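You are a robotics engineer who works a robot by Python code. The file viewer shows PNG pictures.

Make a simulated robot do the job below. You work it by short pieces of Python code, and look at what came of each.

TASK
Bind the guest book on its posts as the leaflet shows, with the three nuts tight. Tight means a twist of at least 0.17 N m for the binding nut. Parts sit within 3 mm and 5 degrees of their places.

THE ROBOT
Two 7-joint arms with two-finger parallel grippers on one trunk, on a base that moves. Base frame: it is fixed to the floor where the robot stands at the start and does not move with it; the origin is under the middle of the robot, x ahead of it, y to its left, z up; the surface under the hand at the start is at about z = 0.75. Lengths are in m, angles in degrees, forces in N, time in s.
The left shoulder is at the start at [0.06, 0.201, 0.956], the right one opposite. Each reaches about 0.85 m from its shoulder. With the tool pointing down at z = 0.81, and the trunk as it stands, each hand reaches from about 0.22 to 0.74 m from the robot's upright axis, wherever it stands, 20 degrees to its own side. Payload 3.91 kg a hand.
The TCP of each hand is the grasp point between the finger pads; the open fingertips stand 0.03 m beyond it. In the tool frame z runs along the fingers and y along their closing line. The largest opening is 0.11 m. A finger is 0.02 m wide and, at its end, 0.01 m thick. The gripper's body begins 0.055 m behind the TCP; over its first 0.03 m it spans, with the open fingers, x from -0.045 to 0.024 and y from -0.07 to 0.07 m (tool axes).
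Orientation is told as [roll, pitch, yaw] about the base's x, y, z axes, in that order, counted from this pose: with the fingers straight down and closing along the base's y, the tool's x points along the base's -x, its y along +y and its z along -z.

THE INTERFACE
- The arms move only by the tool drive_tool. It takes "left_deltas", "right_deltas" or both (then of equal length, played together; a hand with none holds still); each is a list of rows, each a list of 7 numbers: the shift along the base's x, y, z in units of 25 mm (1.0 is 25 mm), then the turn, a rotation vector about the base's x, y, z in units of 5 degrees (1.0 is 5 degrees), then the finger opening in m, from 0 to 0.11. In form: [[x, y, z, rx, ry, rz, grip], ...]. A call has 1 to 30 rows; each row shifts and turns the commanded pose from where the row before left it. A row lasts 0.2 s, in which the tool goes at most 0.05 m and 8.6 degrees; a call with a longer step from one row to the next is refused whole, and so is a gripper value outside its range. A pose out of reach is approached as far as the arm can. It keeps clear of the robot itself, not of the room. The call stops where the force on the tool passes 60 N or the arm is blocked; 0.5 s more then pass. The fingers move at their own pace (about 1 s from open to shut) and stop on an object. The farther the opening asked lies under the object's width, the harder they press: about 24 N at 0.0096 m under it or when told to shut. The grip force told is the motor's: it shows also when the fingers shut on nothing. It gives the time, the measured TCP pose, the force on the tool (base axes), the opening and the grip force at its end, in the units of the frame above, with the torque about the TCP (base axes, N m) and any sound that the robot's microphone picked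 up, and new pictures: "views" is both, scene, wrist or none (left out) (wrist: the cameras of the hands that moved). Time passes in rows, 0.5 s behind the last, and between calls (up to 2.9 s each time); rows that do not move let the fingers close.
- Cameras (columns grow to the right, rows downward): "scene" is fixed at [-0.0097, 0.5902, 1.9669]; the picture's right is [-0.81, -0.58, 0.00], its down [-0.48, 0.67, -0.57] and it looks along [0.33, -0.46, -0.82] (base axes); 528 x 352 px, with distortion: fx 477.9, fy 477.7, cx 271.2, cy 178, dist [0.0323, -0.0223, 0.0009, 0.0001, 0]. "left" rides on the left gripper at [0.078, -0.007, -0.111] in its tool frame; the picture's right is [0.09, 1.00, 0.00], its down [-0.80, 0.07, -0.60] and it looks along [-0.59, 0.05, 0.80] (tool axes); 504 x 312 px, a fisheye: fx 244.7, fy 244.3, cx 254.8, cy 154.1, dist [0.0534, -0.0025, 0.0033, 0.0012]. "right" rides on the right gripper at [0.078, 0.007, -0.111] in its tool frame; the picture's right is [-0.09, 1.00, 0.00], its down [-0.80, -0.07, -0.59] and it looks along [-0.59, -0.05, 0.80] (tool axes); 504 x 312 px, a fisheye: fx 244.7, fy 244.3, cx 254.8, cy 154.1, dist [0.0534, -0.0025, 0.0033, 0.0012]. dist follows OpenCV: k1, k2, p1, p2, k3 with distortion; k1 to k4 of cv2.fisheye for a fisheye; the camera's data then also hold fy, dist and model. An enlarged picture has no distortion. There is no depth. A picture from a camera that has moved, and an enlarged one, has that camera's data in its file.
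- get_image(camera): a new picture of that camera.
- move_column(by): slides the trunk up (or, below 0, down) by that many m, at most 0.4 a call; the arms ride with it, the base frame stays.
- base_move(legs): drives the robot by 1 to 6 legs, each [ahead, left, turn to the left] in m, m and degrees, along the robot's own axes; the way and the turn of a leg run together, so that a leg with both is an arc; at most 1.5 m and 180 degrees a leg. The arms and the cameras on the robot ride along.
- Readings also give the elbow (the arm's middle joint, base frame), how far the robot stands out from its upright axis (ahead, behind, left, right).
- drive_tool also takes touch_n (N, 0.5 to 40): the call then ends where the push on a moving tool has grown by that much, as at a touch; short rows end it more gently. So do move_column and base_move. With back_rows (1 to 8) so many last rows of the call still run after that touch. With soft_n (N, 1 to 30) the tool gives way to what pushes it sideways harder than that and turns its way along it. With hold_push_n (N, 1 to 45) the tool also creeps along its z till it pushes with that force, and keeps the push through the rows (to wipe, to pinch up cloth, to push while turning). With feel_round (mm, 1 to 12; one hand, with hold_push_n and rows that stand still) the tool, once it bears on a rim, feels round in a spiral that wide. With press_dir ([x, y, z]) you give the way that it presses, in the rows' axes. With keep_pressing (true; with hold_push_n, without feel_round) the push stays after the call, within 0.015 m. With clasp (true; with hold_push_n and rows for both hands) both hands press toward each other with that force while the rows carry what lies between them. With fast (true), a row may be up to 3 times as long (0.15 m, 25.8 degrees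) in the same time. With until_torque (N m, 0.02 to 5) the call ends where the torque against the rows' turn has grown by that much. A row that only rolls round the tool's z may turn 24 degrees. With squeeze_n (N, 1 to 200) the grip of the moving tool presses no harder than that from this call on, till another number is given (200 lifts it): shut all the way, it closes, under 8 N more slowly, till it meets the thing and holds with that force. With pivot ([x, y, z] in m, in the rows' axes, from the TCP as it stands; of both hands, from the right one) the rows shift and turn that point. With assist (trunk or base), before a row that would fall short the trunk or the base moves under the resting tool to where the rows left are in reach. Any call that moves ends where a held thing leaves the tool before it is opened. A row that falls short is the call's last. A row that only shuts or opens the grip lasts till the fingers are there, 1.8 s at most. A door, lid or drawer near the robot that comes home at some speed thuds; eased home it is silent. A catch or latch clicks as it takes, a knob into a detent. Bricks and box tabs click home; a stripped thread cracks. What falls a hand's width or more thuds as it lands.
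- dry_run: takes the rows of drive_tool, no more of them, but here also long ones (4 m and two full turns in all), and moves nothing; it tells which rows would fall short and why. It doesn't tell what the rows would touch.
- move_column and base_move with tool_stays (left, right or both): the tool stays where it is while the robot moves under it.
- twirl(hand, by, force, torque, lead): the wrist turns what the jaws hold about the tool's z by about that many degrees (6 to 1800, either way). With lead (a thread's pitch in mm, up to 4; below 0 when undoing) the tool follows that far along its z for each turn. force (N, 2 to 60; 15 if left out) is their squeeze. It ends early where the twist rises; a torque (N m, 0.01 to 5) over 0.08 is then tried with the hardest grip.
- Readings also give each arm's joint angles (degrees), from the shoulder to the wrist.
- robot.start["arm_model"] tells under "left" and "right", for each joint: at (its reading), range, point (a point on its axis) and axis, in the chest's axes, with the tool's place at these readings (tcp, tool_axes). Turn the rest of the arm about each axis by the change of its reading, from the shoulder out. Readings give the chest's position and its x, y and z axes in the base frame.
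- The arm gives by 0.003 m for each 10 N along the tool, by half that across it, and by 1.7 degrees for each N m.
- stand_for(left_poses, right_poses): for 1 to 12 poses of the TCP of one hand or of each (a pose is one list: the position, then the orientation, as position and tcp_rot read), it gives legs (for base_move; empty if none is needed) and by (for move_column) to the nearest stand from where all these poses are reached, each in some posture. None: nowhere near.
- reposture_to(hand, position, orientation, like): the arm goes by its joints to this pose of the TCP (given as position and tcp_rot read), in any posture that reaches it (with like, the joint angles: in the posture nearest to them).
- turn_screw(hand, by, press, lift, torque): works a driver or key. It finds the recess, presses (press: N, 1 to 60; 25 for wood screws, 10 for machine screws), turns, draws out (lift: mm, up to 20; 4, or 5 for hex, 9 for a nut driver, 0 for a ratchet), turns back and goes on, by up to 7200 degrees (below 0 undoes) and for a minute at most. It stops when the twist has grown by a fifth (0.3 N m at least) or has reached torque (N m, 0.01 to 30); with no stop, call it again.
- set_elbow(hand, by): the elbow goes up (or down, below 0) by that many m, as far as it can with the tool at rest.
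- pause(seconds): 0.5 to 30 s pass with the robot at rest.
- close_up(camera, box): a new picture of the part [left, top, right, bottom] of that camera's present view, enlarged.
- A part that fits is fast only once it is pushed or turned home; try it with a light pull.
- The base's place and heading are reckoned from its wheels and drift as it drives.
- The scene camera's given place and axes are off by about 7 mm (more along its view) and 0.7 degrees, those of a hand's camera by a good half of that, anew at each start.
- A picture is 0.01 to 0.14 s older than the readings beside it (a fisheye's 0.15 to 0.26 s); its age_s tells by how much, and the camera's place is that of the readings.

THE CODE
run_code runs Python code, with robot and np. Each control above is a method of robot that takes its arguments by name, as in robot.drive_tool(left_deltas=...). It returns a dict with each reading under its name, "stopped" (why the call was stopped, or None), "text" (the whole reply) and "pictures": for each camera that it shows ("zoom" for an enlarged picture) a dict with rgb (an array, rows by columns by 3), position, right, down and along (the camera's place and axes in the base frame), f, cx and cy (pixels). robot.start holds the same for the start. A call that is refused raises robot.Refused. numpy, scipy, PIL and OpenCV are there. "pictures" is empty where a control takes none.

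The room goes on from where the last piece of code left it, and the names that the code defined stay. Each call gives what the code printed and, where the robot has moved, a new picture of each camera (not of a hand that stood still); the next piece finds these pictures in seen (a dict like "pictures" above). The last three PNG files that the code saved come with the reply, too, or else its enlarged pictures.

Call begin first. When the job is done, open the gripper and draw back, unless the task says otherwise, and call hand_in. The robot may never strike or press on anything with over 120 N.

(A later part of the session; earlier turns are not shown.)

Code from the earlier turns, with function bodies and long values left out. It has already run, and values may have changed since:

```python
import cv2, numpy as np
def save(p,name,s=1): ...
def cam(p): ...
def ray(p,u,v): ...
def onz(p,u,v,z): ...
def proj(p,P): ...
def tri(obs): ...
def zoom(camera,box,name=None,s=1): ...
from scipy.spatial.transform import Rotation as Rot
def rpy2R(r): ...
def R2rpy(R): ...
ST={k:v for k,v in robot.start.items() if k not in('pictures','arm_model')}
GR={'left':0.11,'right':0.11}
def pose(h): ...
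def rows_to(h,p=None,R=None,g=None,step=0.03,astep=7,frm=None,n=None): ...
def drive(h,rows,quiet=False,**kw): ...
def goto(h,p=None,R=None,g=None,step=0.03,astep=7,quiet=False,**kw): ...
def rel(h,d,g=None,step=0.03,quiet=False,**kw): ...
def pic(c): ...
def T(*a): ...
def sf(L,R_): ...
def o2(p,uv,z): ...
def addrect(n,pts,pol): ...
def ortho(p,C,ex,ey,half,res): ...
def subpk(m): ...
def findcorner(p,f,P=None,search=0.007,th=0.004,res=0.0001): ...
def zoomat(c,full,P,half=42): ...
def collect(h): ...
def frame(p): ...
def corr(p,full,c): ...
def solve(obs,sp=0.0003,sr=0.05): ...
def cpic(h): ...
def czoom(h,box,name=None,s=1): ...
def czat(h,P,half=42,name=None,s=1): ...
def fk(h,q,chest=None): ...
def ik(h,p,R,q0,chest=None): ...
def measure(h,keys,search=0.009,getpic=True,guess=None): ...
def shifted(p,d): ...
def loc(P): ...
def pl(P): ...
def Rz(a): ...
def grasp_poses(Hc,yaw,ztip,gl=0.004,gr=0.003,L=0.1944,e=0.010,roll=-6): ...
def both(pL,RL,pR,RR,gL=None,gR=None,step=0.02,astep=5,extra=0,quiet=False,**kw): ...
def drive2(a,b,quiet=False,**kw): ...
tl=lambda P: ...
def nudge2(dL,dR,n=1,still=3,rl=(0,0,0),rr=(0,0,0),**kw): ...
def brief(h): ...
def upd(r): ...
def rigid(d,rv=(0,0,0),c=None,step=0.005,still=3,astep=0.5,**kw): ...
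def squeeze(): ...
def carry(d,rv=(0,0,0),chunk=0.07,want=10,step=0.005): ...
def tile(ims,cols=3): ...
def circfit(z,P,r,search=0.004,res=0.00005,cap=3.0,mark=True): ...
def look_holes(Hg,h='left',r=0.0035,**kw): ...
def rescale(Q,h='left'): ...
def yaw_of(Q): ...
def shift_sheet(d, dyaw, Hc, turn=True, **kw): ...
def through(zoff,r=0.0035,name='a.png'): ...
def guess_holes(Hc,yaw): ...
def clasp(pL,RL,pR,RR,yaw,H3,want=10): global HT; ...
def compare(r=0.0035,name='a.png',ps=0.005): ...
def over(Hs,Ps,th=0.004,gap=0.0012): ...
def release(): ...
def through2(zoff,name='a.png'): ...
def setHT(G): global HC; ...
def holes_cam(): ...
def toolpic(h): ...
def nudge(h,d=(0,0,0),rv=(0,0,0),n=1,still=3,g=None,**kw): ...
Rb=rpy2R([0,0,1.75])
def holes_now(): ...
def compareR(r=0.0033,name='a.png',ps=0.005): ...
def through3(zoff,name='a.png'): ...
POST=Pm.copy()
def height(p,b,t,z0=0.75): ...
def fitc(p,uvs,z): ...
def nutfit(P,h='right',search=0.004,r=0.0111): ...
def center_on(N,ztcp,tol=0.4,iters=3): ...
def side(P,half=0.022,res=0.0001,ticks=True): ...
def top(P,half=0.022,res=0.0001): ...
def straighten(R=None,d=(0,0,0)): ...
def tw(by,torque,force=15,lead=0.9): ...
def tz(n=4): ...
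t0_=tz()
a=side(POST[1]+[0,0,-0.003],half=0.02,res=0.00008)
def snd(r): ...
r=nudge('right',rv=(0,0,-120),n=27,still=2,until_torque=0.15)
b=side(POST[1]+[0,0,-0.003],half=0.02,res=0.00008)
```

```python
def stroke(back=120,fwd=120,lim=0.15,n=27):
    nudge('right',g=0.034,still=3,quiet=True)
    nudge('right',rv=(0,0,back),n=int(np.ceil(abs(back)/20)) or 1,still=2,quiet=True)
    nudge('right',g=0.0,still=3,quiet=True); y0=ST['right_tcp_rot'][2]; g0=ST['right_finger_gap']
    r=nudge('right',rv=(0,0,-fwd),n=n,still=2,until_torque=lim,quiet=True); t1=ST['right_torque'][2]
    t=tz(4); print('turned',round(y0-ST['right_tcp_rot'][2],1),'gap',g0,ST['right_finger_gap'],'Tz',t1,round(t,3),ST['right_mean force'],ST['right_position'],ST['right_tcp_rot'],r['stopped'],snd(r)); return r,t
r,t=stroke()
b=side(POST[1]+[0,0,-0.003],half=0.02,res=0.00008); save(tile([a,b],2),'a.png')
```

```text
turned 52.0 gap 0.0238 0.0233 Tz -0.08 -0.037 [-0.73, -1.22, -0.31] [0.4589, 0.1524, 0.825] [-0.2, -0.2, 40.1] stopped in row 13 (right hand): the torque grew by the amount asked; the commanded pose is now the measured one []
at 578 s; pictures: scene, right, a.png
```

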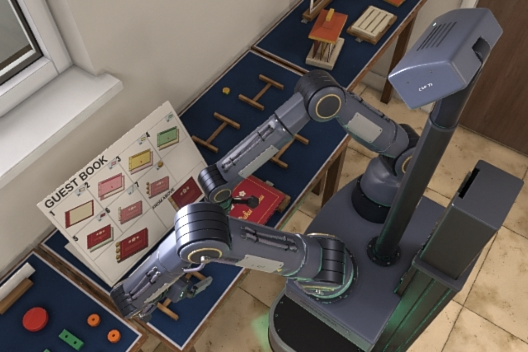

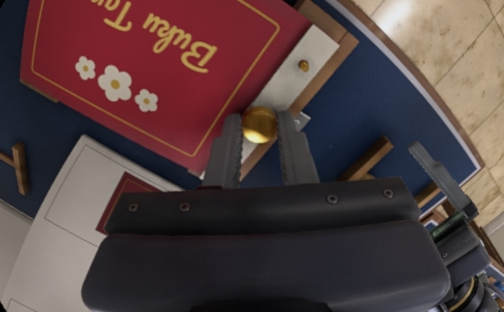

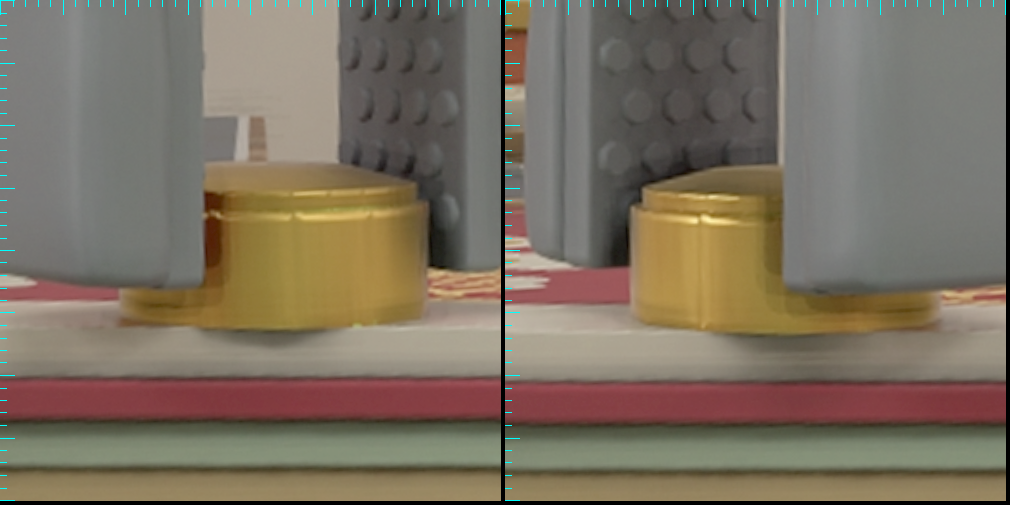

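```python
def creep(target=0.25,step=2.0,maxn=15):
    for i in range(maxn):
        r=nudge('right',rv=(0,0,-step),n=2,still=1,quiet=True); t1=ST['right_torque'][2]; s_=snd(r); t=tz(3)
        print(ST['right_tcp_rot'],t1,round(t,3),ST['right_mean force'],ST['right_finger_gap'],ST['right_grip_force'],r['stopped'],s_)
        if r['stopped'] or s_ or abs(t)>=target: break
    return t
creep(0.24,maxn=12)
```

```text
[-0.3, -0.4, 38.1] 0.17 0.113 [-0.41, -1.01, -0.16] 0.0235 24.1 None []
[-0.3, -0.3, 36.2] 0.13 0.047 [1.65, 0.01, -0.1] 0.0235 24.4 None []
[-0.2, -0.4, 34.3] 0.17 0.14 [1.18, 2.14, -0.18] 0.0235 24.3 None []
[-0.2, -0.3, 32.3] 0.21 0.097 [2.62, 0.35, 1.87] 0.0235 24.1 None []
[-0.3, -0.5, 30.3] 0.16 0.143 [2.31, 0.85, 0.36] 0.0235 24.0 None []
[-0.2, -0.5, 28.2] 0.16 0.107 [2.05, 2.99, 0.25] 0.0235 24.1 None []
[-0.4, -0.4, 26.2] 0.22 0.093 [2.41, 0.48, 0.22] 0.0235 24.0 None []
[-0.3, -0.4, 24.1] 0.2 0.103 [-0.64, -1.88, 2.2] 0.0235 24.2 None []
[-0.2, -0.4, 22.2] 0.24 0.107 [2.16, 1.2, 0.65] 0.0235 24.3 None []
[-0.3, -0.4, 20.2] 0.18 0.15 [0.22, -1.72, -0.41] 0.0235 23.9 None []
[-0.3, -0.3, 18.4] 0.2 0.087 [-0.28, -1.61, -0.33] 0.0235 24.4 None []
[-0.3, -0.2, 16.4] 0.19 0.06 [-0.1, -1.23, 0.33] 0.0235 24.3 None []
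at 605 s; pictures: scene, right
```

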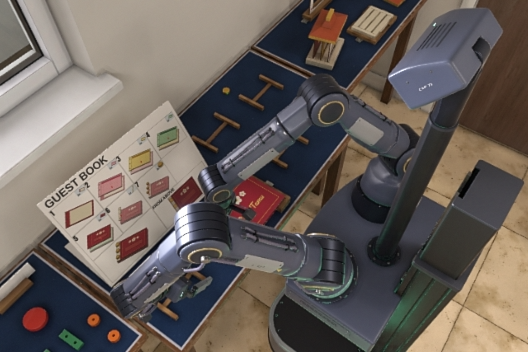

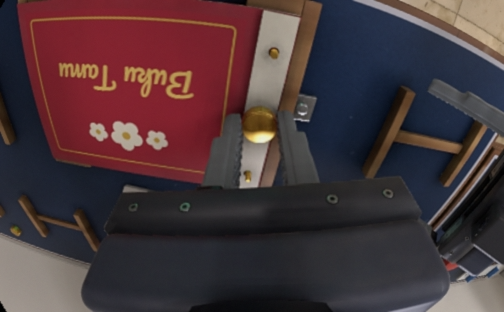

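```python
r,t=stroke(back=25,fwd=45,lim=0.25,n=27)
```

```text
turned 44.9 gap 0.0236 0.0226 Tz 0.15 0.083 [-0.07, -1.67, 0.08] [0.4597, 0.1532, 0.8251] [-0.2, -0.2, -3.8] None []
at 617 s; pictures: scene, right
```

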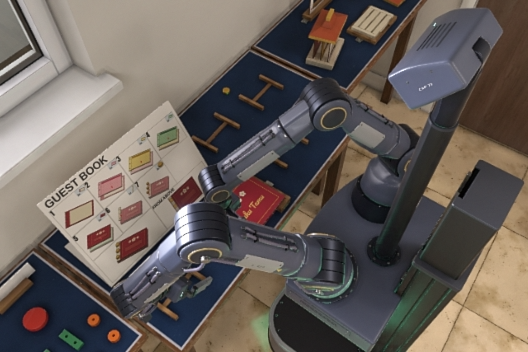

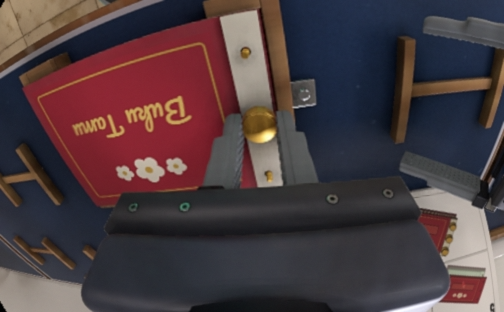

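```python
def steps(step=5.0,maxn=8,lim=0.27):
    for i in range(maxn):
        r=nudge('right',rv=(0,0,-step),n=1,still=0,quiet=True); t1=ST['right_torque'][2]
        print(ST['right_tcp_rot'],t1,ST['right_ft_force'],ST['right_finger_gap'],ST['right_grip_force'],r['stopped'],snd(r))
        if r['stopped'] or snd(r) or abs(t1)>=lim: break
steps(4,10)
b=side(POST[1]+[0,0,-0.003],half=0.02,res=0.00008); save(tile([a,b],2),'a.png')
```

```text
[-0.4, -0.2, -7.5] 0.27 [-0.2, -1.4, 1.0] 0.0226 24.1 None []
at 618 s; pictures: scene, right, a.png
```

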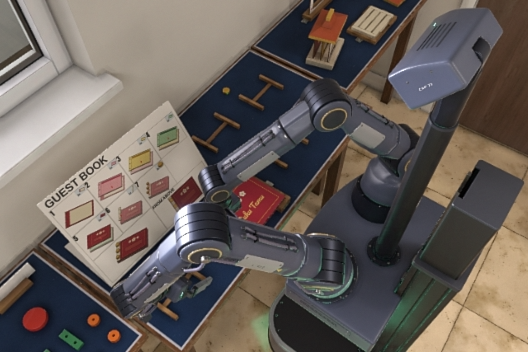

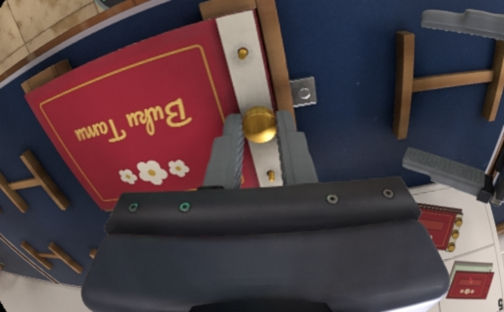

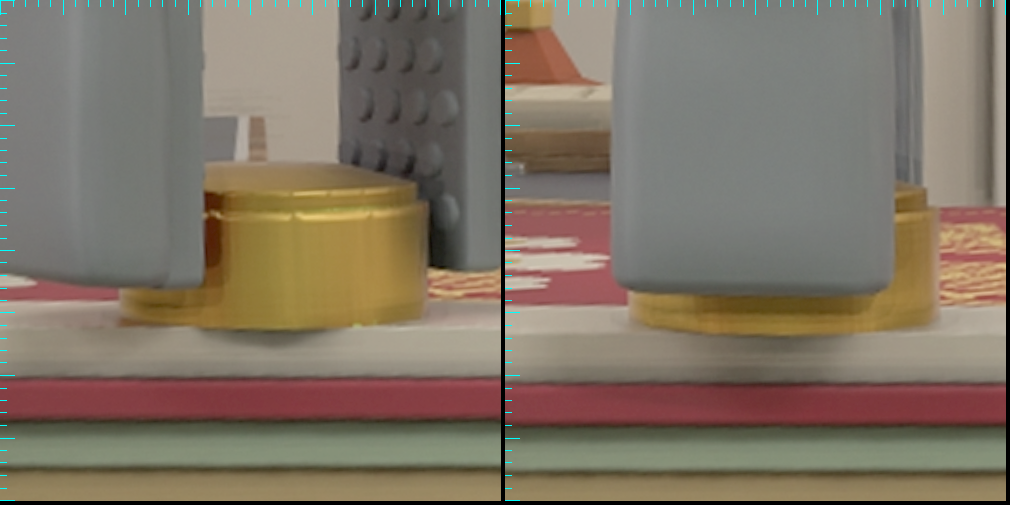

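```python
steps(2,5,lim=0.34)
```

```text
[-0.3, -0.2, -9.7] 0.24 [2.4, -1.1, -0.5] 0.0226 24.1 None []
[-0.3, -0.1, -11.5] 0.23 [2.0, 2.2, -0.3] 0.0226 23.9 None []
[-0.3, -0.2, -13.6] 0.24 [0.6, -1.0, -0.5] 0.0226 24.5 None []
[-0.3, -0.2, -15.7] 0.27 [2.6, 1.1, 0.6] 0.0226 24.5 None []
[-0.3, -0.2, -17.4] 0.3 [1.5, -1.4, 0.3] 0.0226 23.9 None []
at 620 s; pictures: scene, right
```

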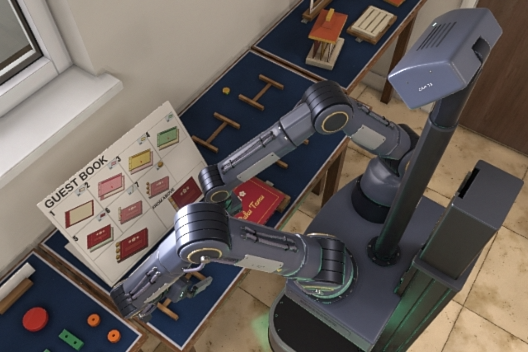

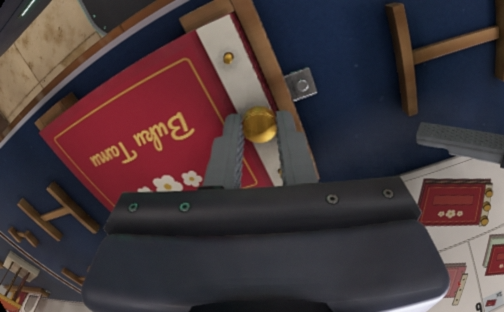

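```python
nudge('right',g=0.036,still=4,quiet=True)
nudge('right',[0,0,0.05],n=5,quiet=True)
goto('right',[0.455,0.0,0.88],Rb,quiet=True)
N2=np.array([0.4548,-0.4769,0.761]); Rn=rpy2R([0,0,3.5])
goto('right',[N2[0],N2[1],0.85],Rn,g=0.04,quiet=True)
goto('right',[N2[0],N2[1],0.80],Rn,step=0.015,quiet=True)
goto('right',[N2[0],N2[1],0.785],Rn,step=0.003,touch_n=3)
def center_on(N,ztcp,tx=1.3,iters=3):
    # the nut is judged at a fixed depth in the tool frame; z comes from averaged readings
    for i in range(iters):
        upd(robot.pause(seconds=0.5)); cpic('right'); p_,R_=toolpic('right'); zt=(p_[2]+ST['right_position'][2])/2
        G=np.array(N)+[0,0,p_[2]-zt]; Q,s_,v,zz=nutfit(G); t=(Q-p_)@R_*1000; print('nut',Q,round(s_,2),t,'z',round(zt,4),R2rpy(R_))
        e=np.array([t[0]-tx,t[1]+0.3,0])/1000; dz=ztcp-zt
        if np.abs(e).max()<0.0006 and abs(dz)<0.001: break
        nudge('right',(R_@e+[0,0,dz])*(1 if i==0 else 0.6),still=3,quiet=True)
    return Q,v
Q,v=center_on(N2,0.7832); save(v,'a.png',2)
```

```text
r t=632.4 p=[0.4567, -0.4756, 0.7853] r=[0.0, 0.0, 3.5] F=[-0.3, -0.4, 0.5] T=[0.04, 0.01, 0.0] gap=0.0406 gf=0.1 stop=None
nut [ 0.4569 -0.479   0.761 ] 0.93 [-2.4397 -4.8528 24.4978] z 0.7855 [ 0.0714 -0.1492  3.4641]
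nut [ 0.4574 -0.4787  0.7607] 0.94 [ 0.7682 -0.9016 21.6473] z 0.7826 [ 0.0754 -0.0794  3.4504]
nut [ 0.4574 -0.4786  0.7607] 0.94 [ 0.7658 -0.8966 21.6458] z 0.7826 [ 0.0756 -0.0771  3.4532]
at 636 s; pictures: scene, right, a.png
```

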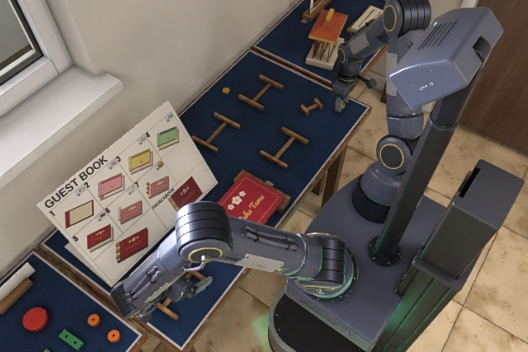

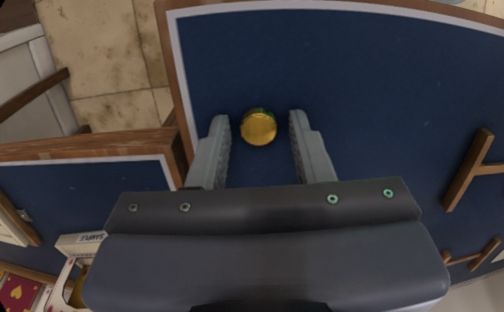

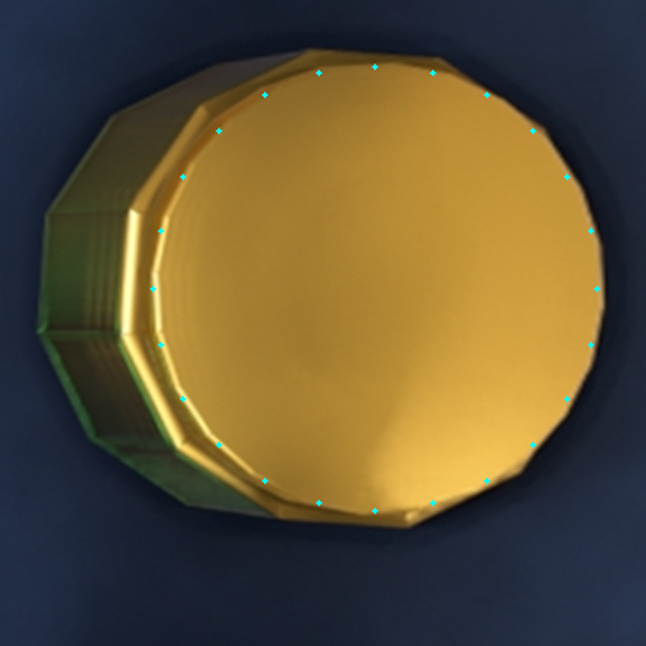

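```python
nudge('right',[0.0007,-0.0003,0.0003],quiet=True)
nudge('right',g=0.03,still=1,quiet=True)
nudge('right',g=0.0,still=3,squeeze_n=20)
nudge('right',[0,0,0.03],n=6)
goto('right',[0.44,-0.30,0.88],Rb,quiet=True)
PG=POST[0]+[-0.002,0,0]
goto('right',[PG[0],PG[1]-0.03,0.86],Rb,quiet=True)
goto('right',[PG[0],PG[1]-0.03,0.84],Rb,step=0.008)
upd(robot.pause(seconds=0.5))
cpic('right'); p_,R_=toolpic('right'); Pm,vp=look_holes([PG],h='right',r=0.0015,search=0.004); Qn,s_,v2,zz=nutfit(p_+R_@np.array([0,0,0.0222])); Qm,s_,v3_,zz=nutfit(POST[1]+[-0.002,0,0.0025]); print(Pm,Qn,(Qn-p_)@R_*1000,p_,'mid nut',Qm,s_); save(tile(vp+[v2,v3_],3),'b.png')
```

```text
r t=639.2 p=[0.4608, -0.4804, 0.7819] r=[0.0, 0.2, 3.5] F=[-0.15, 0.0, 0.02] T=[-0.03, 0.01, -0.04] gap=0.0234 gf=19.1 stop=None
r t=641.1 p=[0.463, -0.4798, 0.8139] r=[0.0, 0.2, 3.5] F=[0.3, 0.14, -0.19] T=[-0.02, -0.04, 0.0] gap=0.0234 gf=19.0 stop=None
r t=648.2 p=[0.4064, 0.1216, 0.8409] r=[0.2, 0.1, 1.6] F=[-0.2, -0.4, -0.3] T=[0.01, -0.02, 0.01] gap=0.0234 gf=18.3 stop=None
  [0.4068 0.1512 0.7987] 0.79
[[0.4068 0.1512 0.7987]] [0.4032 0.1213 0.8187] [ 1.8766 -0.4283 22.1993] [0.4051 0.1217 0.8409] mid nut [0.4604 0.1572 0.8012] -1
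at 649 s; pictures: scene, right, b.png
```

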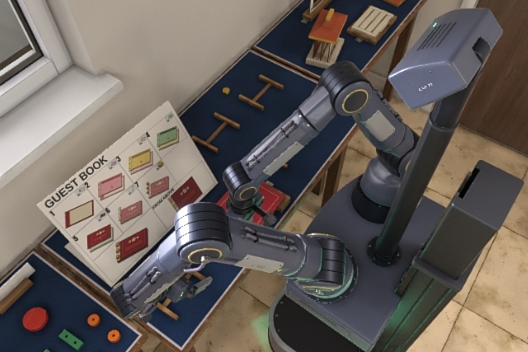

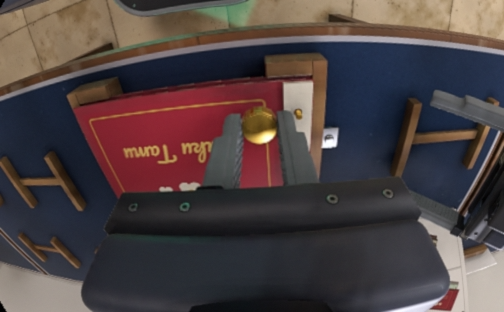

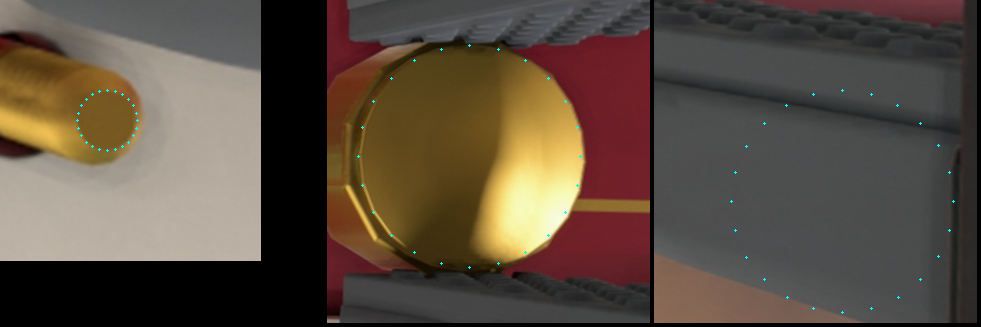

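```python
nudge('right',[0.0023,0.0299,0],n=5,still=0,quiet=True)
nudge('right',[0,0,-0.006],n=2,still=4)
a=side(PG+[0,0,0.003],half=0.02,res=0.00008)
cpic('right'); p_,R_=toolpic('right'); Qn,s_,v2,zz=nutfit(p_+R_@np.array([0,0,0.0222])); Qm,s_,v3_,zz=nutfit(POST[1]+[-0.002,0,0.0025]); print(Qn,'mid nut',Qm,s_)
t_=top(np.array([Qn[0],Qn[1],0.7905]),half=0.025)
save(tile([a,t_],2),'a.png'); save(tile([v2,v3_],2),'b.png')
```

```text
r t=651.3 p=[0.4085, 0.1514, 0.8354] r=[0.2, 0.1, 1.6] F=[-0.06, -0.12, -0.53] T=[0.02, -0.02, 0.02] gap=0.0234 gf=18.3 stop=None
[0.4047 0.1513 0.8123] mid nut [0.4549 0.1534 0.8012] 0.9197068810462952
at 651 s; pictures: scene, right, a.png, b.png
```

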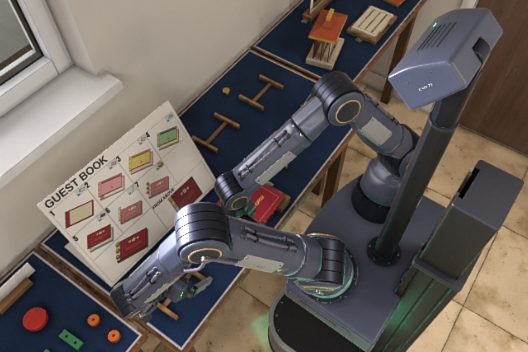

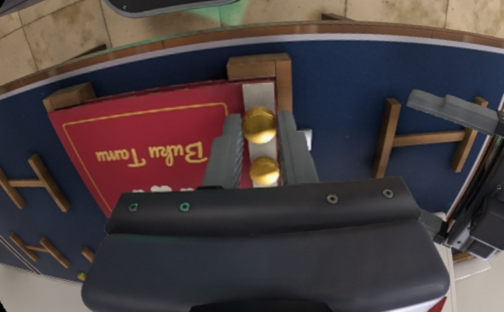

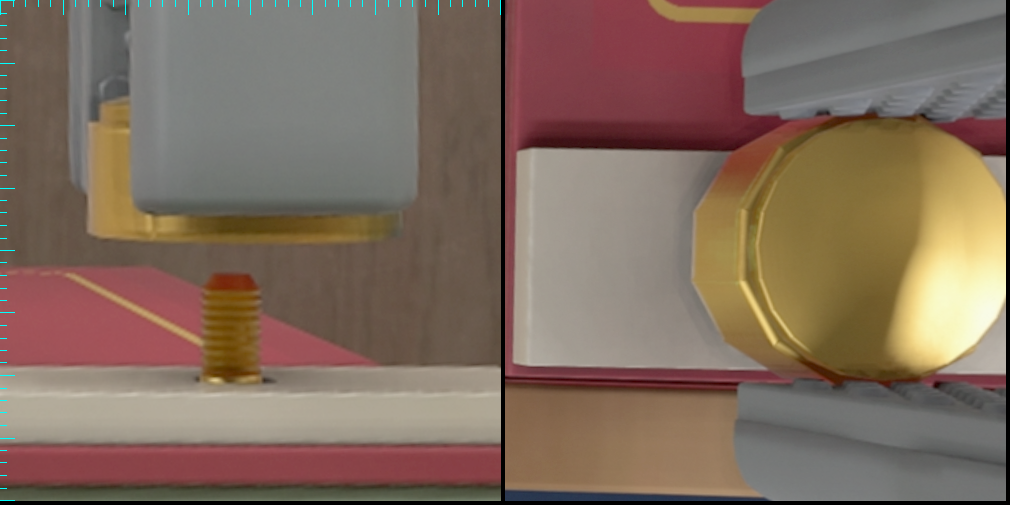

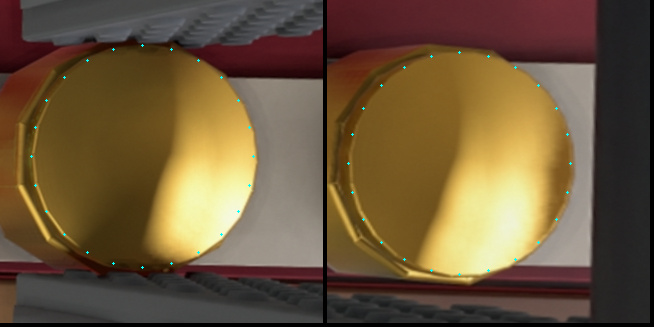

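```python
nudge('right',[0.0010,0.0005,-0.001],quiet=True)
a=side(PG+[0,0,0.003],half=0.02,res=0.00008)
r=nudge('right',[0,0,-0.009],n=13,touch_n=2.0)
upd(robot.pause(seconds=1)); print(brief('right'))
b=side(PG+[0,0,0.003],half=0.02,res=0.00008); save(tile([a,b],2),'a.png')
```

```text
r t=655.1 p=[0.4098, 0.1512, 0.8266] r=[0.1, 0.1, 1.6] F=[-1.3, -0.3, 0.0] T=[-0.02, -0.01, -0.02] gap=0.0232 gf=18.8 stop=stopped in row 12 (right hand): the force on the tool changed by as much as was asked; the commanded pose now lies on the row's line, as far along as the tool got
r t=656.1 p=[0.4099, 0.1512, 0.8266] r=[0.1, 0.1, 1.6] F=[0.13, -1.02, -0.77] T=[-0.01, -0.01, 0.02] gap=0.0232 gf=18.5 stop=None
at 656 s; pictures: scene, right, a.png
```

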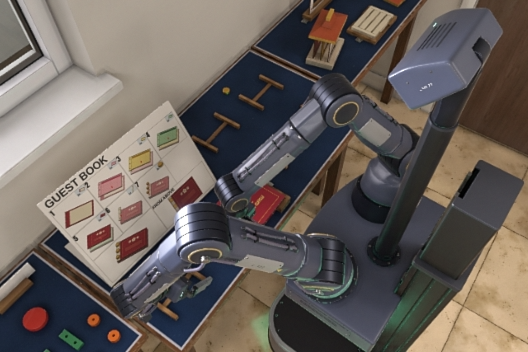

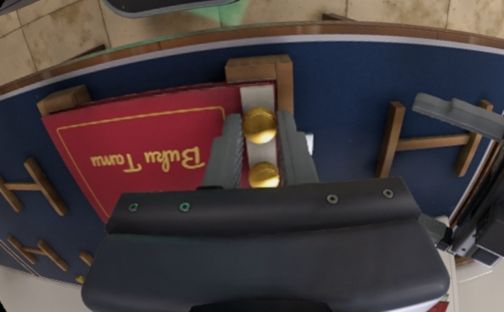

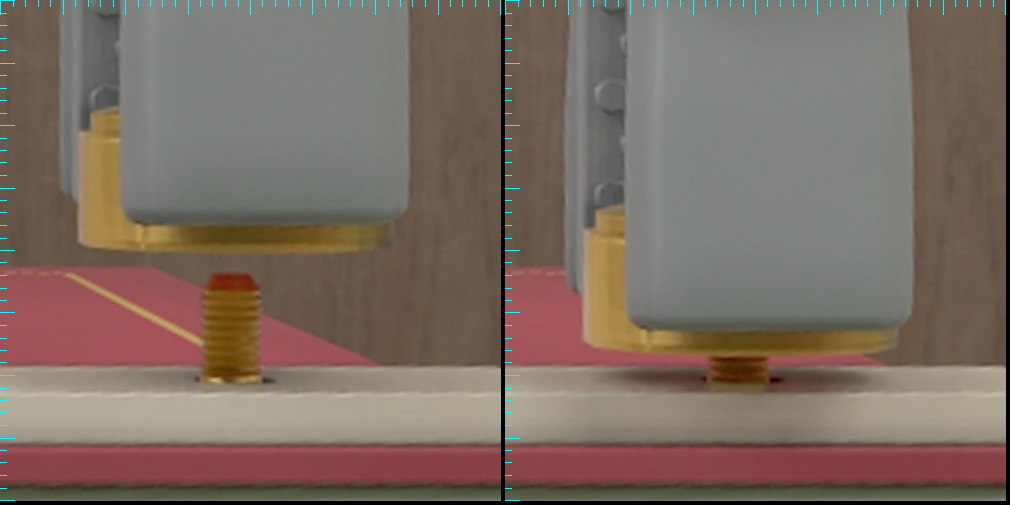

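```python
nudge('right',g=0.031,still=4,quiet=True)
nudge('right',[0,0.0002,0.0008],still=3)
tw(1140,0.1,lead=0.8)
b=side(PG+[0,0,0.003],half=0.02,res=0.00008); save(tile([a,b],2),'a.png')
```

```text
r t=658.9 p=[0.4092, 0.1516, 0.8279] r=[0.1, 0.2, 1.6] F=[-0.28, 0.25, -0.1] T=[0.03, 0.03, -0.03] gap=0.0314 gf=0.1 stop=None
r t=726.5 p=[0.4089, 0.1524, 0.8249] r=[-0.2, 0.5, -58.9] F=[0.04, -0.04, -0.17] T=[0.0, -0.05, -0.03] gap=0.0368 gf=0.1 stop=None
fingers rolled: 1140.0
strokes: 8
at 727 s; pictures: scene, right, a.png
```

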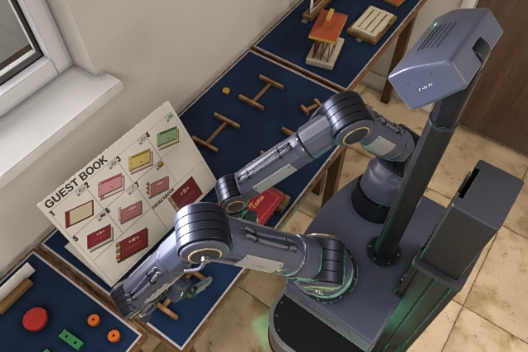

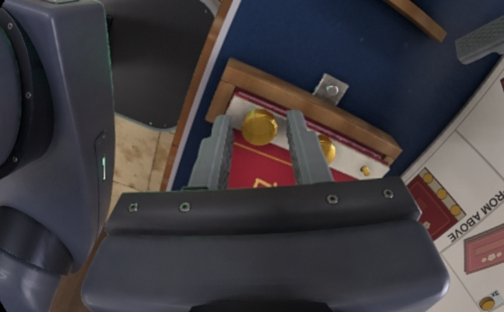

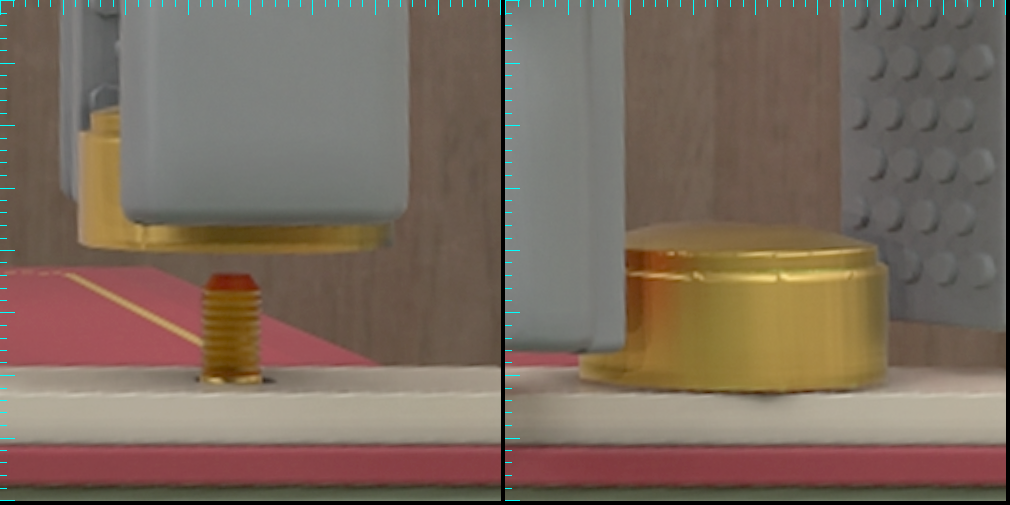

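```python
straighten(R=rpy2R([0,0,-58.9]))
r,t=stroke(back=150,fwd=120,lim=0.14)
if not r['stopped']: r,t=stroke(back=120,fwd=120,lim=0.14)
b=side(PG+[0,0,0.003],half=0.02,res=0.00008); save(tile([a,b],2),'a.png')
```

```text
r t=727.8 p=[0.409, 0.152, 0.8265] r=[-0.2, 0.0, -58.9] F=[-0.01, 0.62, -0.13] T=[-0.02, -0.02, -0.01] gap=0.0368 gf=0.1 stop=None
turned 120.0 gap 0.0238 0.0235 Tz -0.03 -0.01 [-1.39, -2.0, 0.05] [0.4088, 0.1527, 0.8253] [-0.3, -0.4, -29.2] None []
turned 117.7 gap 0.0227 0.0225 Tz -0.13 -0.057 [-1.08, -0.86, 0.08] [0.4081, 0.1527, 0.8245] [0.0, 0.1, -26.7] stopped in row 28 (right hand): the torque grew by the amount asked; the commanded pose is now the measured one []
at 756 s; pictures: scene, right, a.png
```

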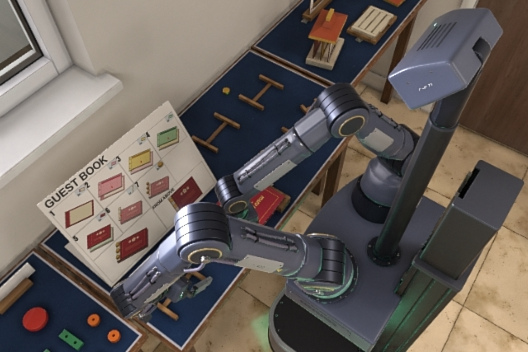

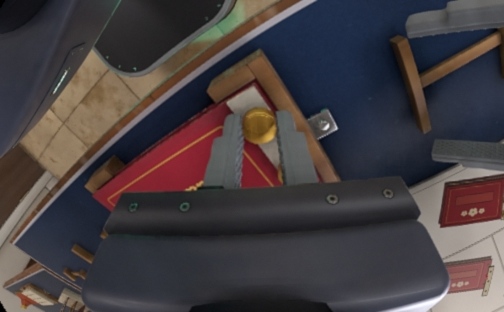

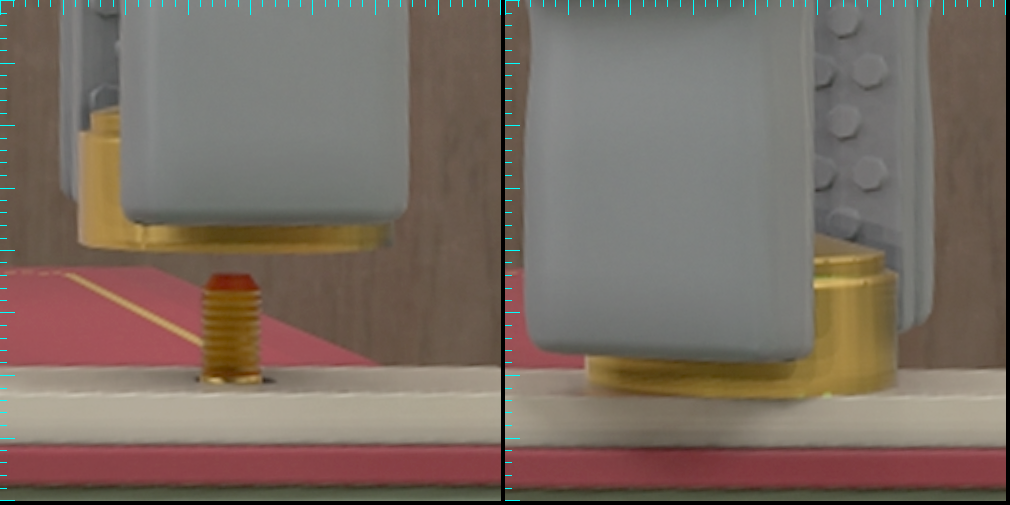

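```python
def regrip(back):
    nudge('right',g=0.034,still=3,quiet=True)
    nudge('right',rv=(0,0,back),n=int(np.ceil(abs(back)/20)) or 1,still=2,quiet=True)
    nudge('right',g=0.0,still=3,squeeze_n=200)
def tighten(step=4.0,maxn=30,lim=0.25,k=4):
    ts=[]
    for i in range(maxn):
        r=nudge('right',rv=(0,0,-step),n=1,still=0,quiet=True); ts.append(ST['right_torque'][2])
        print(ST['right_tcp_rot'][2],ts[-1],ST['right_ft_force'],ST['right_finger_gap'],r['stopped'],snd(r))
        if r['stopped'] or snd(r) or ts[-1]>0.34 or (len(ts)>=k and np.mean(ts[-k:])>=lim): break
    print('mean',np.mean(ts[-k:]))
regrip(120); tighten()
```

```text
r t=760.2 p=[0.4087, 0.1543, 0.8255] r=[0.3, 0.3, 93.4] F=[0.06, -0.19, 0.29] T=[0.01, 0.0, 0.03] gap=0.0239 gf=24.0 stop=None
89.6 0.14 [-1.3, 0.3, -0.3] 0.0239 None []
85.7 0.11 [0.1, -1.3, 0.9] 0.0239 None []
81.7 0.2 [0.3, -1.5, 0.6] 0.024 None []
77.4 0.16 [1.7, 0.7, 0.5] 0.024 None []
73.7 0.19 [2.6, 0.6, 0.0] 0.024 None []
70.0 0.2 [2.0, 1.0, 0.5] 0.024 None []
65.8 0.21 [3.7, 0.9, 0.5] 0.024 None []
61.9 0.2 [3.7, 1.4, -0.7] 0.024 None []
57.7 0.17 [3.6, 1.0, -0.7] 0.024 None []
53.9 0.17 [2.8, 0.8, -1.2] 0.0239 None []
49.5 0.19 [1.4, 0.2, -0.5] 0.0239 None []
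45.4 0.11 [1.9, 0.3, 0.4] 0.0237 None []
41.2 0.13 [1.1, 0.1, -0.1] 0.0237 None []
37.7 0.05 [1.5, -1.6, 0.2] 0.0233 None []
33.4 -0.03 [1.9, 0.4, 0.1] 0.0227 None []
29.6 0.13 [1.6, -1.2, 0.1] 0.0227 None []
25.8 0.19 [2.9, -1.0, 0.6] 0.0223 None []
21.9 0.23 [3.5, -1.9, -0.6] 0.0223 None []
18.1 0.24 [2.9, -1.7, -1.3] 0.0223 None []
13.6 0.26 [2.5, -2.5, 0.3] 0.0223 None []
10.0 0.29 [1.2, -3.8, -0.2] 0.0223 None []
mean 0.255
at 771 s; pictures: scene, right
```

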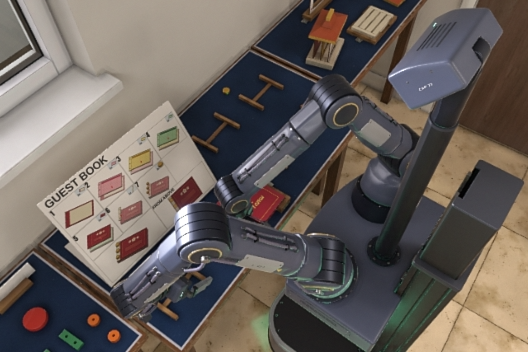

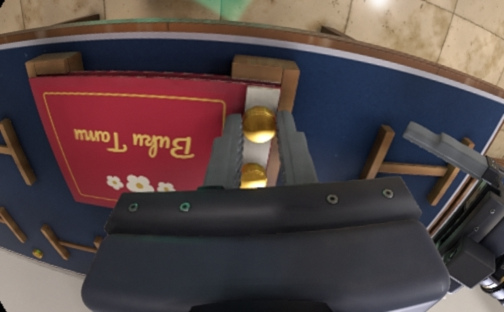

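```python
steps(1.5,3,lim=0.34)
nudge('right',g=0.036,still=4,quiet=True)
nudge('right',[0,0,0.05],n=5,quiet=True)
goto('right',[0.45,-0.05,0.90],Rb,quiet=True)
goto('right',[0.62,-0.25,0.90],rpy2R([0,0,0]),g=0.04,quiet=True)
N3=np.array([0.8165,-0.2945,0.761])
for pit in (0,-8,-15):
    R_=rpy2R([0,pit,0]); P_=N3-R_@np.array([0,0,0.0222])
    print(pit,robot.dry_run(right_deltas=[[float(x) for x in r] for r in rows_to('right',P_,R_)])['text'])
```

```text
[0.1, 0.0, 8.2] 0.3 [2.2, -0.6, 1.4] 0.0223 24.5 None []
[0.1, -0.1, 6.8] 0.26 [4.1, -0.8, -0.4] 0.0223 23.8 None []
[0.1, -0.3, 5.3] 0.24 [5.1, 0.6, -1.0] 0.0223 24.1 None []
0 right hand would fall short: row 8 (row 8: joint 4 at its end (1 is at the shoulder); short by 0.004 m and 0.0 degrees; no clear posture reaches the last pose from here; it does with the base 0.1 m ahead and 0.0 to the left; it does with the tool turned by [0.0, -15.0, 0.0] degrees about the base axes; with assist the robot looks for a place from which the rows are in reach)
-8 every row is in reach
-15 every row is in reach
at 781 s; pictures: scene, right
```

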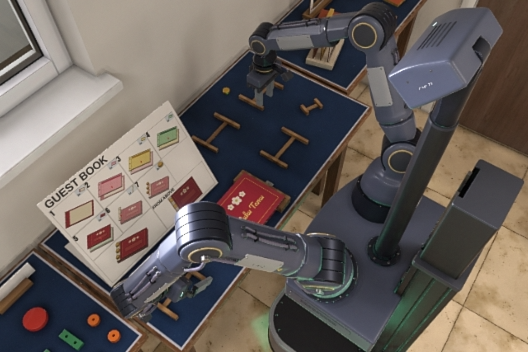

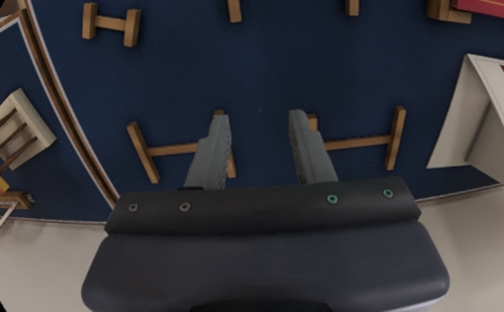

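```python
Rt=rpy2R([0,-10,0])
goto('right',[N3[0]-0.012,N3[1],0.83],Rt,step=0.02,touch_n=6)
goto('right',[N3[0]-0.008,N3[1],0.80],Rt,step=0.005,touch_n=3)
upd(robot.pause(seconds=0.5)); cpic('right'); p_,R_=toolpic('right')
Q,s_,v,zz=nutfit(N3,search=0.007); print(Q,s_,p_); save(v,'a.png',2)
```

```text
r t=789.3 p=[0.8072, -0.2942, 0.8299] r=[0.2, -9.5, -0.2] F=[0.1, 0.1, 0.4] T=[-0.02, -0.03, -0.01] gap=0.0407 gf=0.1 stop=None
r t=790.9 p=[0.8083, -0.2939, 0.8024] r=[0.0, -10.3, -0.2] F=[0.3, -0.2, 0.1] T=[-0.02, 0.01, 0.02] gap=0.0407 gf=0.0 stop=None
[ 0.8162 -0.2943  0.761 ] 0.9338448643684387 [ 0.8074 -0.292   0.8014]
at 791 s; pictures: scene, right, a.png
```

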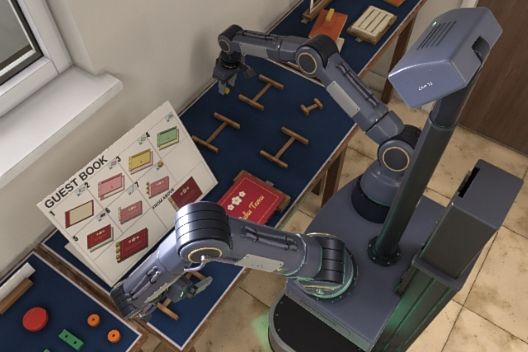

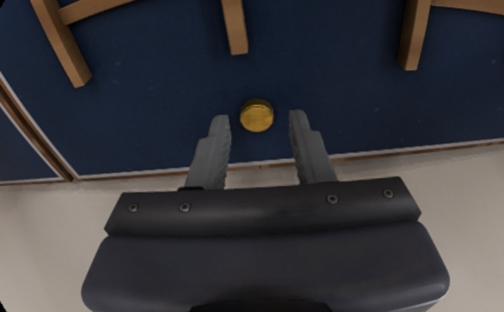

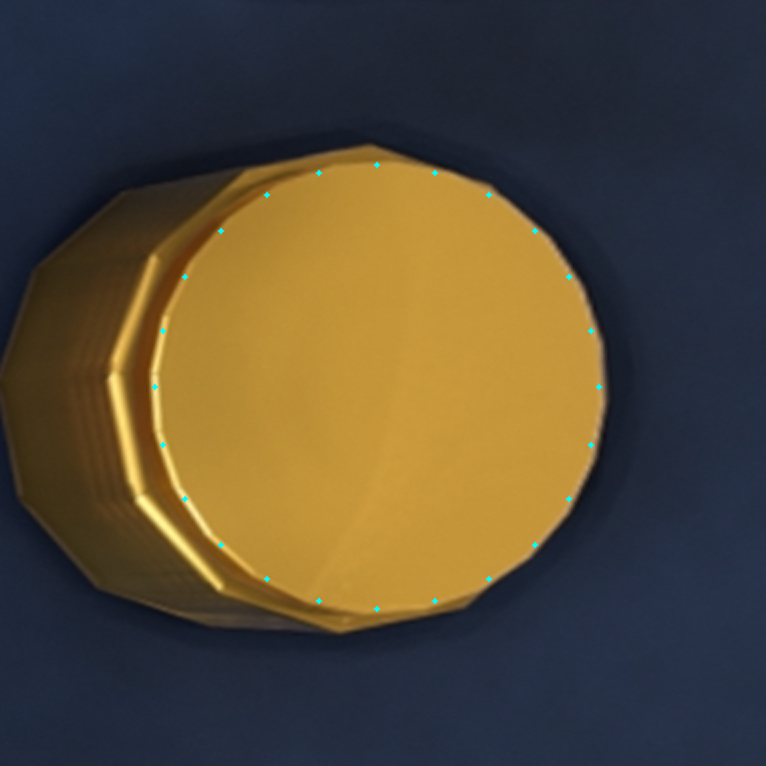

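```python
N3=Q.copy(); Rt=rpy2R([0,-10,-11.5]); zt_=Rt[:,2]
Pt=np.array([N3[0]+0.001,N3[1],0.756])-zt_*((0.7836-0.756)/-zt_[2]); print(Pt)
goto('right',Pt+[0,0,0.015],Rt,quiet=True,astep=4)
goto('right',Pt,Rt,step=0.002,touch_n=3)
upd(robot.pause(seconds=0.5)); cpic('right'); p_,R_=toolpic('right')
Q,s_,v,zz=nutfit(N3); t=(Q-[0,0,0.005]-p_)@R_*1000; print(Q,s_,t,p_); save(zz,'a.png',2)
```

```text
[ 0.8124 -0.2933  0.7836]
r t=794.3 p=[0.8122, -0.2936, 0.7813] r=[-0.1, -10.1, -11.2] F=[0.2, 0.6, 0.2] T=[0.03, 0.03, 0.01] gap=0.0407 gf=0.2 stop=None
[ 0.8156 -0.2938  0.761 ] 0.9565643072128296 [ 0.1546 -1.2984 26.8415] [ 0.8114 -0.2916  0.7824]
at 795 s; pictures: scene, right, a.png
```

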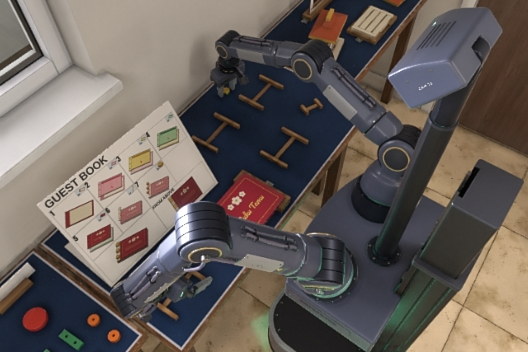

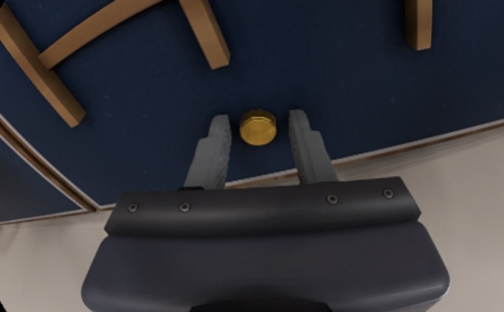

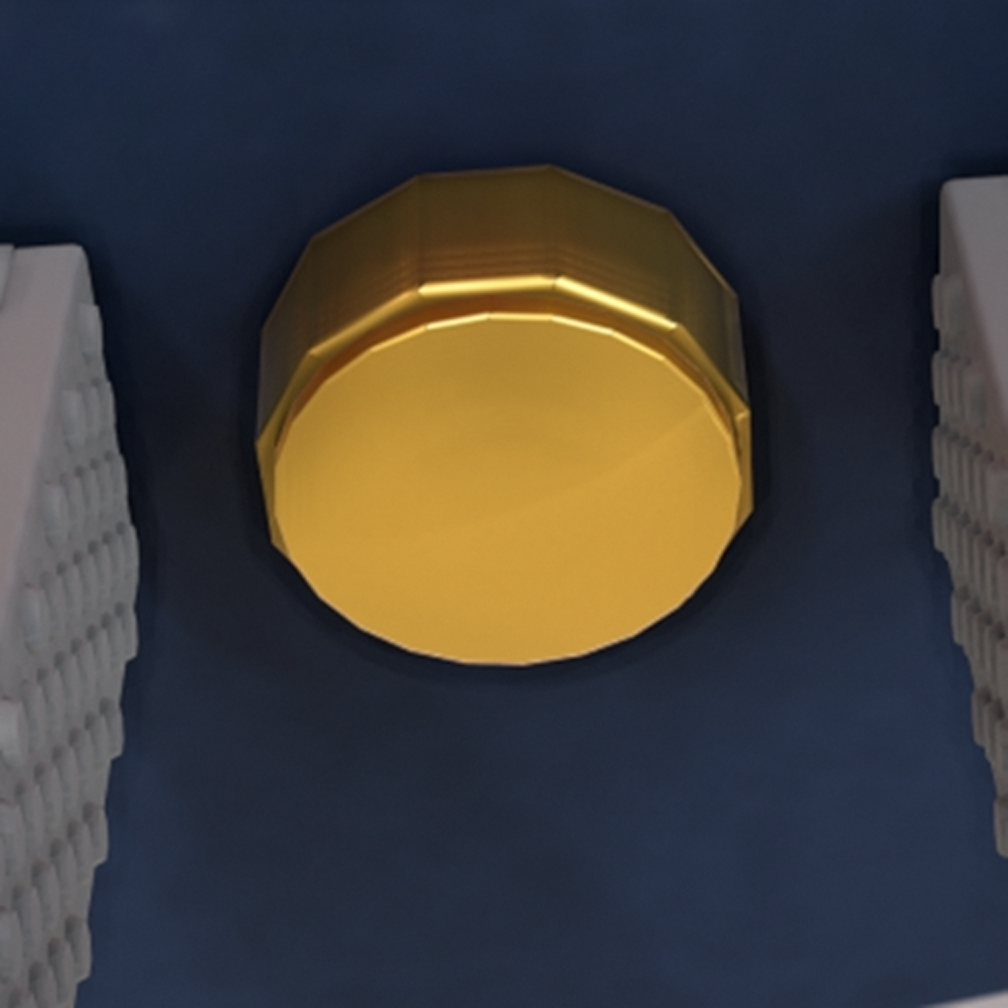

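```python
nudge('right',[0.0005,-0.001,0.0015],quiet=True)
nudge('right',g=0.03,still=1,quiet=True)
nudge('right',g=0.0,still=3,squeeze_n=20)
cpic('right'); p_,R_=toolpic('right'); Q,s_,v,zz=nutfit(N3); NT=R_.T@(Q-p_); print(NT)
nudge('right',[-0.005,0,0.03],n=6)
Rt2=rpy2R([0,-10.1,1.75])
goto('right',[0.52,-0.20,0.87],Rt2,step=0.02,quiet=True)
PG=POST[2]+[-0.002,0,0]
goto('right',[PG[0]-0.005,PG[1]-0.032,0.86],Rt2,step=0.02,quiet=True)
goto('right',[PG[0]-0.005,PG[1]-0.032,0.84],Rt2,step=0.008)
upd(robot.pause(seconds=0.5))
cpic('right'); p_,R_=toolpic('right'); Pm,vp=look_holes([PG],h='right',r=0.0015,search=0.004); Qn,s_,v2,zz=nutfit(p_+R_@NT); Qm,s_,v3_,zz=nutfit(POST[1]+[-0.002,0,0.0025]); print(Pm,Qn,(Qn-p_)@R_*1000,p_,'mid nut',Qm,s_); save(tile(vp+[v2,v3_],3),'b.png')
```

```text
r t=798.1 p=[0.8131, -0.2923, 0.7842] r=[-0.1, -10.0, -11.2] F=[-0.32, -0.1, 1.36] T=[0.0, -0.05, -0.01] gap=0.0231 gf=17.7 stop=None
[ 0.0001 -0.0002  0.023 ]
r t=800.0 p=[0.8073, -0.2935, 0.8141] r=[-0.2, -10.0, -11.2] F=[-0.18, 0.03, -0.45] T=[-0.04, 0.0, 0.0] gap=0.0231 gf=17.0 stop=None
r t=808.5 p=[0.5017, 0.1221, 0.8397] r=[0.0, -10.1, 1.6] F=[0.0, 0.0, -0.2] T=[-0.04, 0.0, 0.01] gap=0.0231 gf=18.1 stop=None
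  [0.5076 0.1557 0.7987] 1.0
[[0.5076 0.1557 0.7987]] [0.5049 0.1229 0.817 ] [ 0.2002 -0.3752 22.9461] [0.501  0.1232 0.8396] mid nut [0.4577 0.154  0.8012] 0.859836995601654
at 809 s; pictures: scene, right, b.png
```

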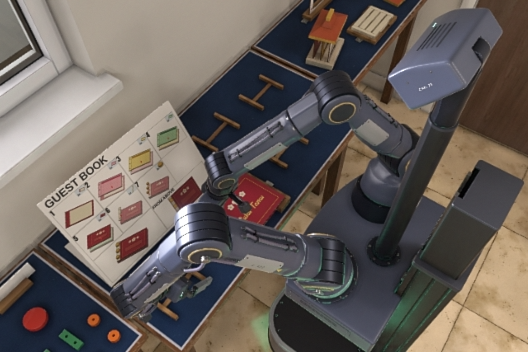

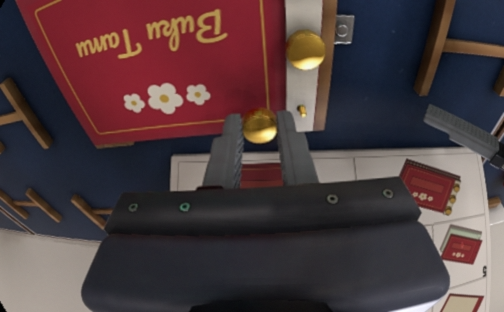

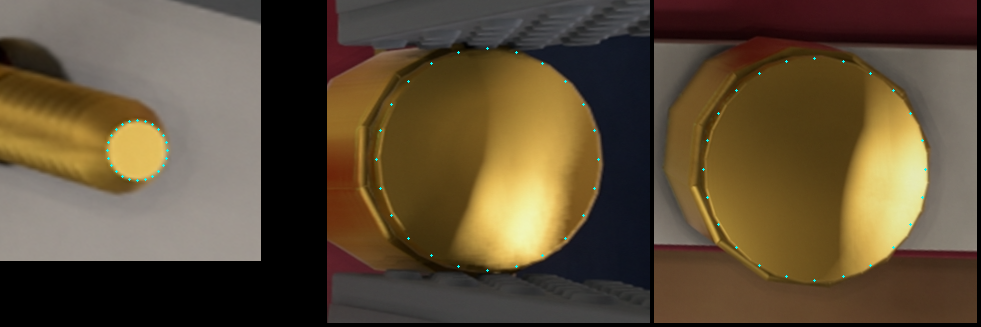

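```python
nudge('right',[0.0016,0.0328,0],n=5,still=0,quiet=True)
nudge('right',[0,0,-0.005],n=2,still=4)
a=side(PG+[0,0,0.003],half=0.02,res=0.00008)
cpic('right'); p_,R_=toolpic('right'); Qn,s_,v2,zz=nutfit(p_+R_@NT); Qm,s_,v3_,zz=nutfit(POST[1]+[-0.002,0,0.0025]); print(Qn,'mid nut',Qm,s_)
save(a,'a.png',2); save(tile([v2,v3_],2),'b.png')
```

```text
r t=811.5 p=[0.5042, 0.1539, 0.8352] r=[0.1, -10.1, 1.6] F=[-0.31, 0.14, -0.37] T=[0.0, -0.04, 0.02] gap=0.0231 gf=17.7 stop=None
[0.5055 0.1552 0.8124] mid nut [0.4558 0.1546 0.8012] 0.8634837865829468
at 812 s; pictures: scene, right, a.png, b.png
```

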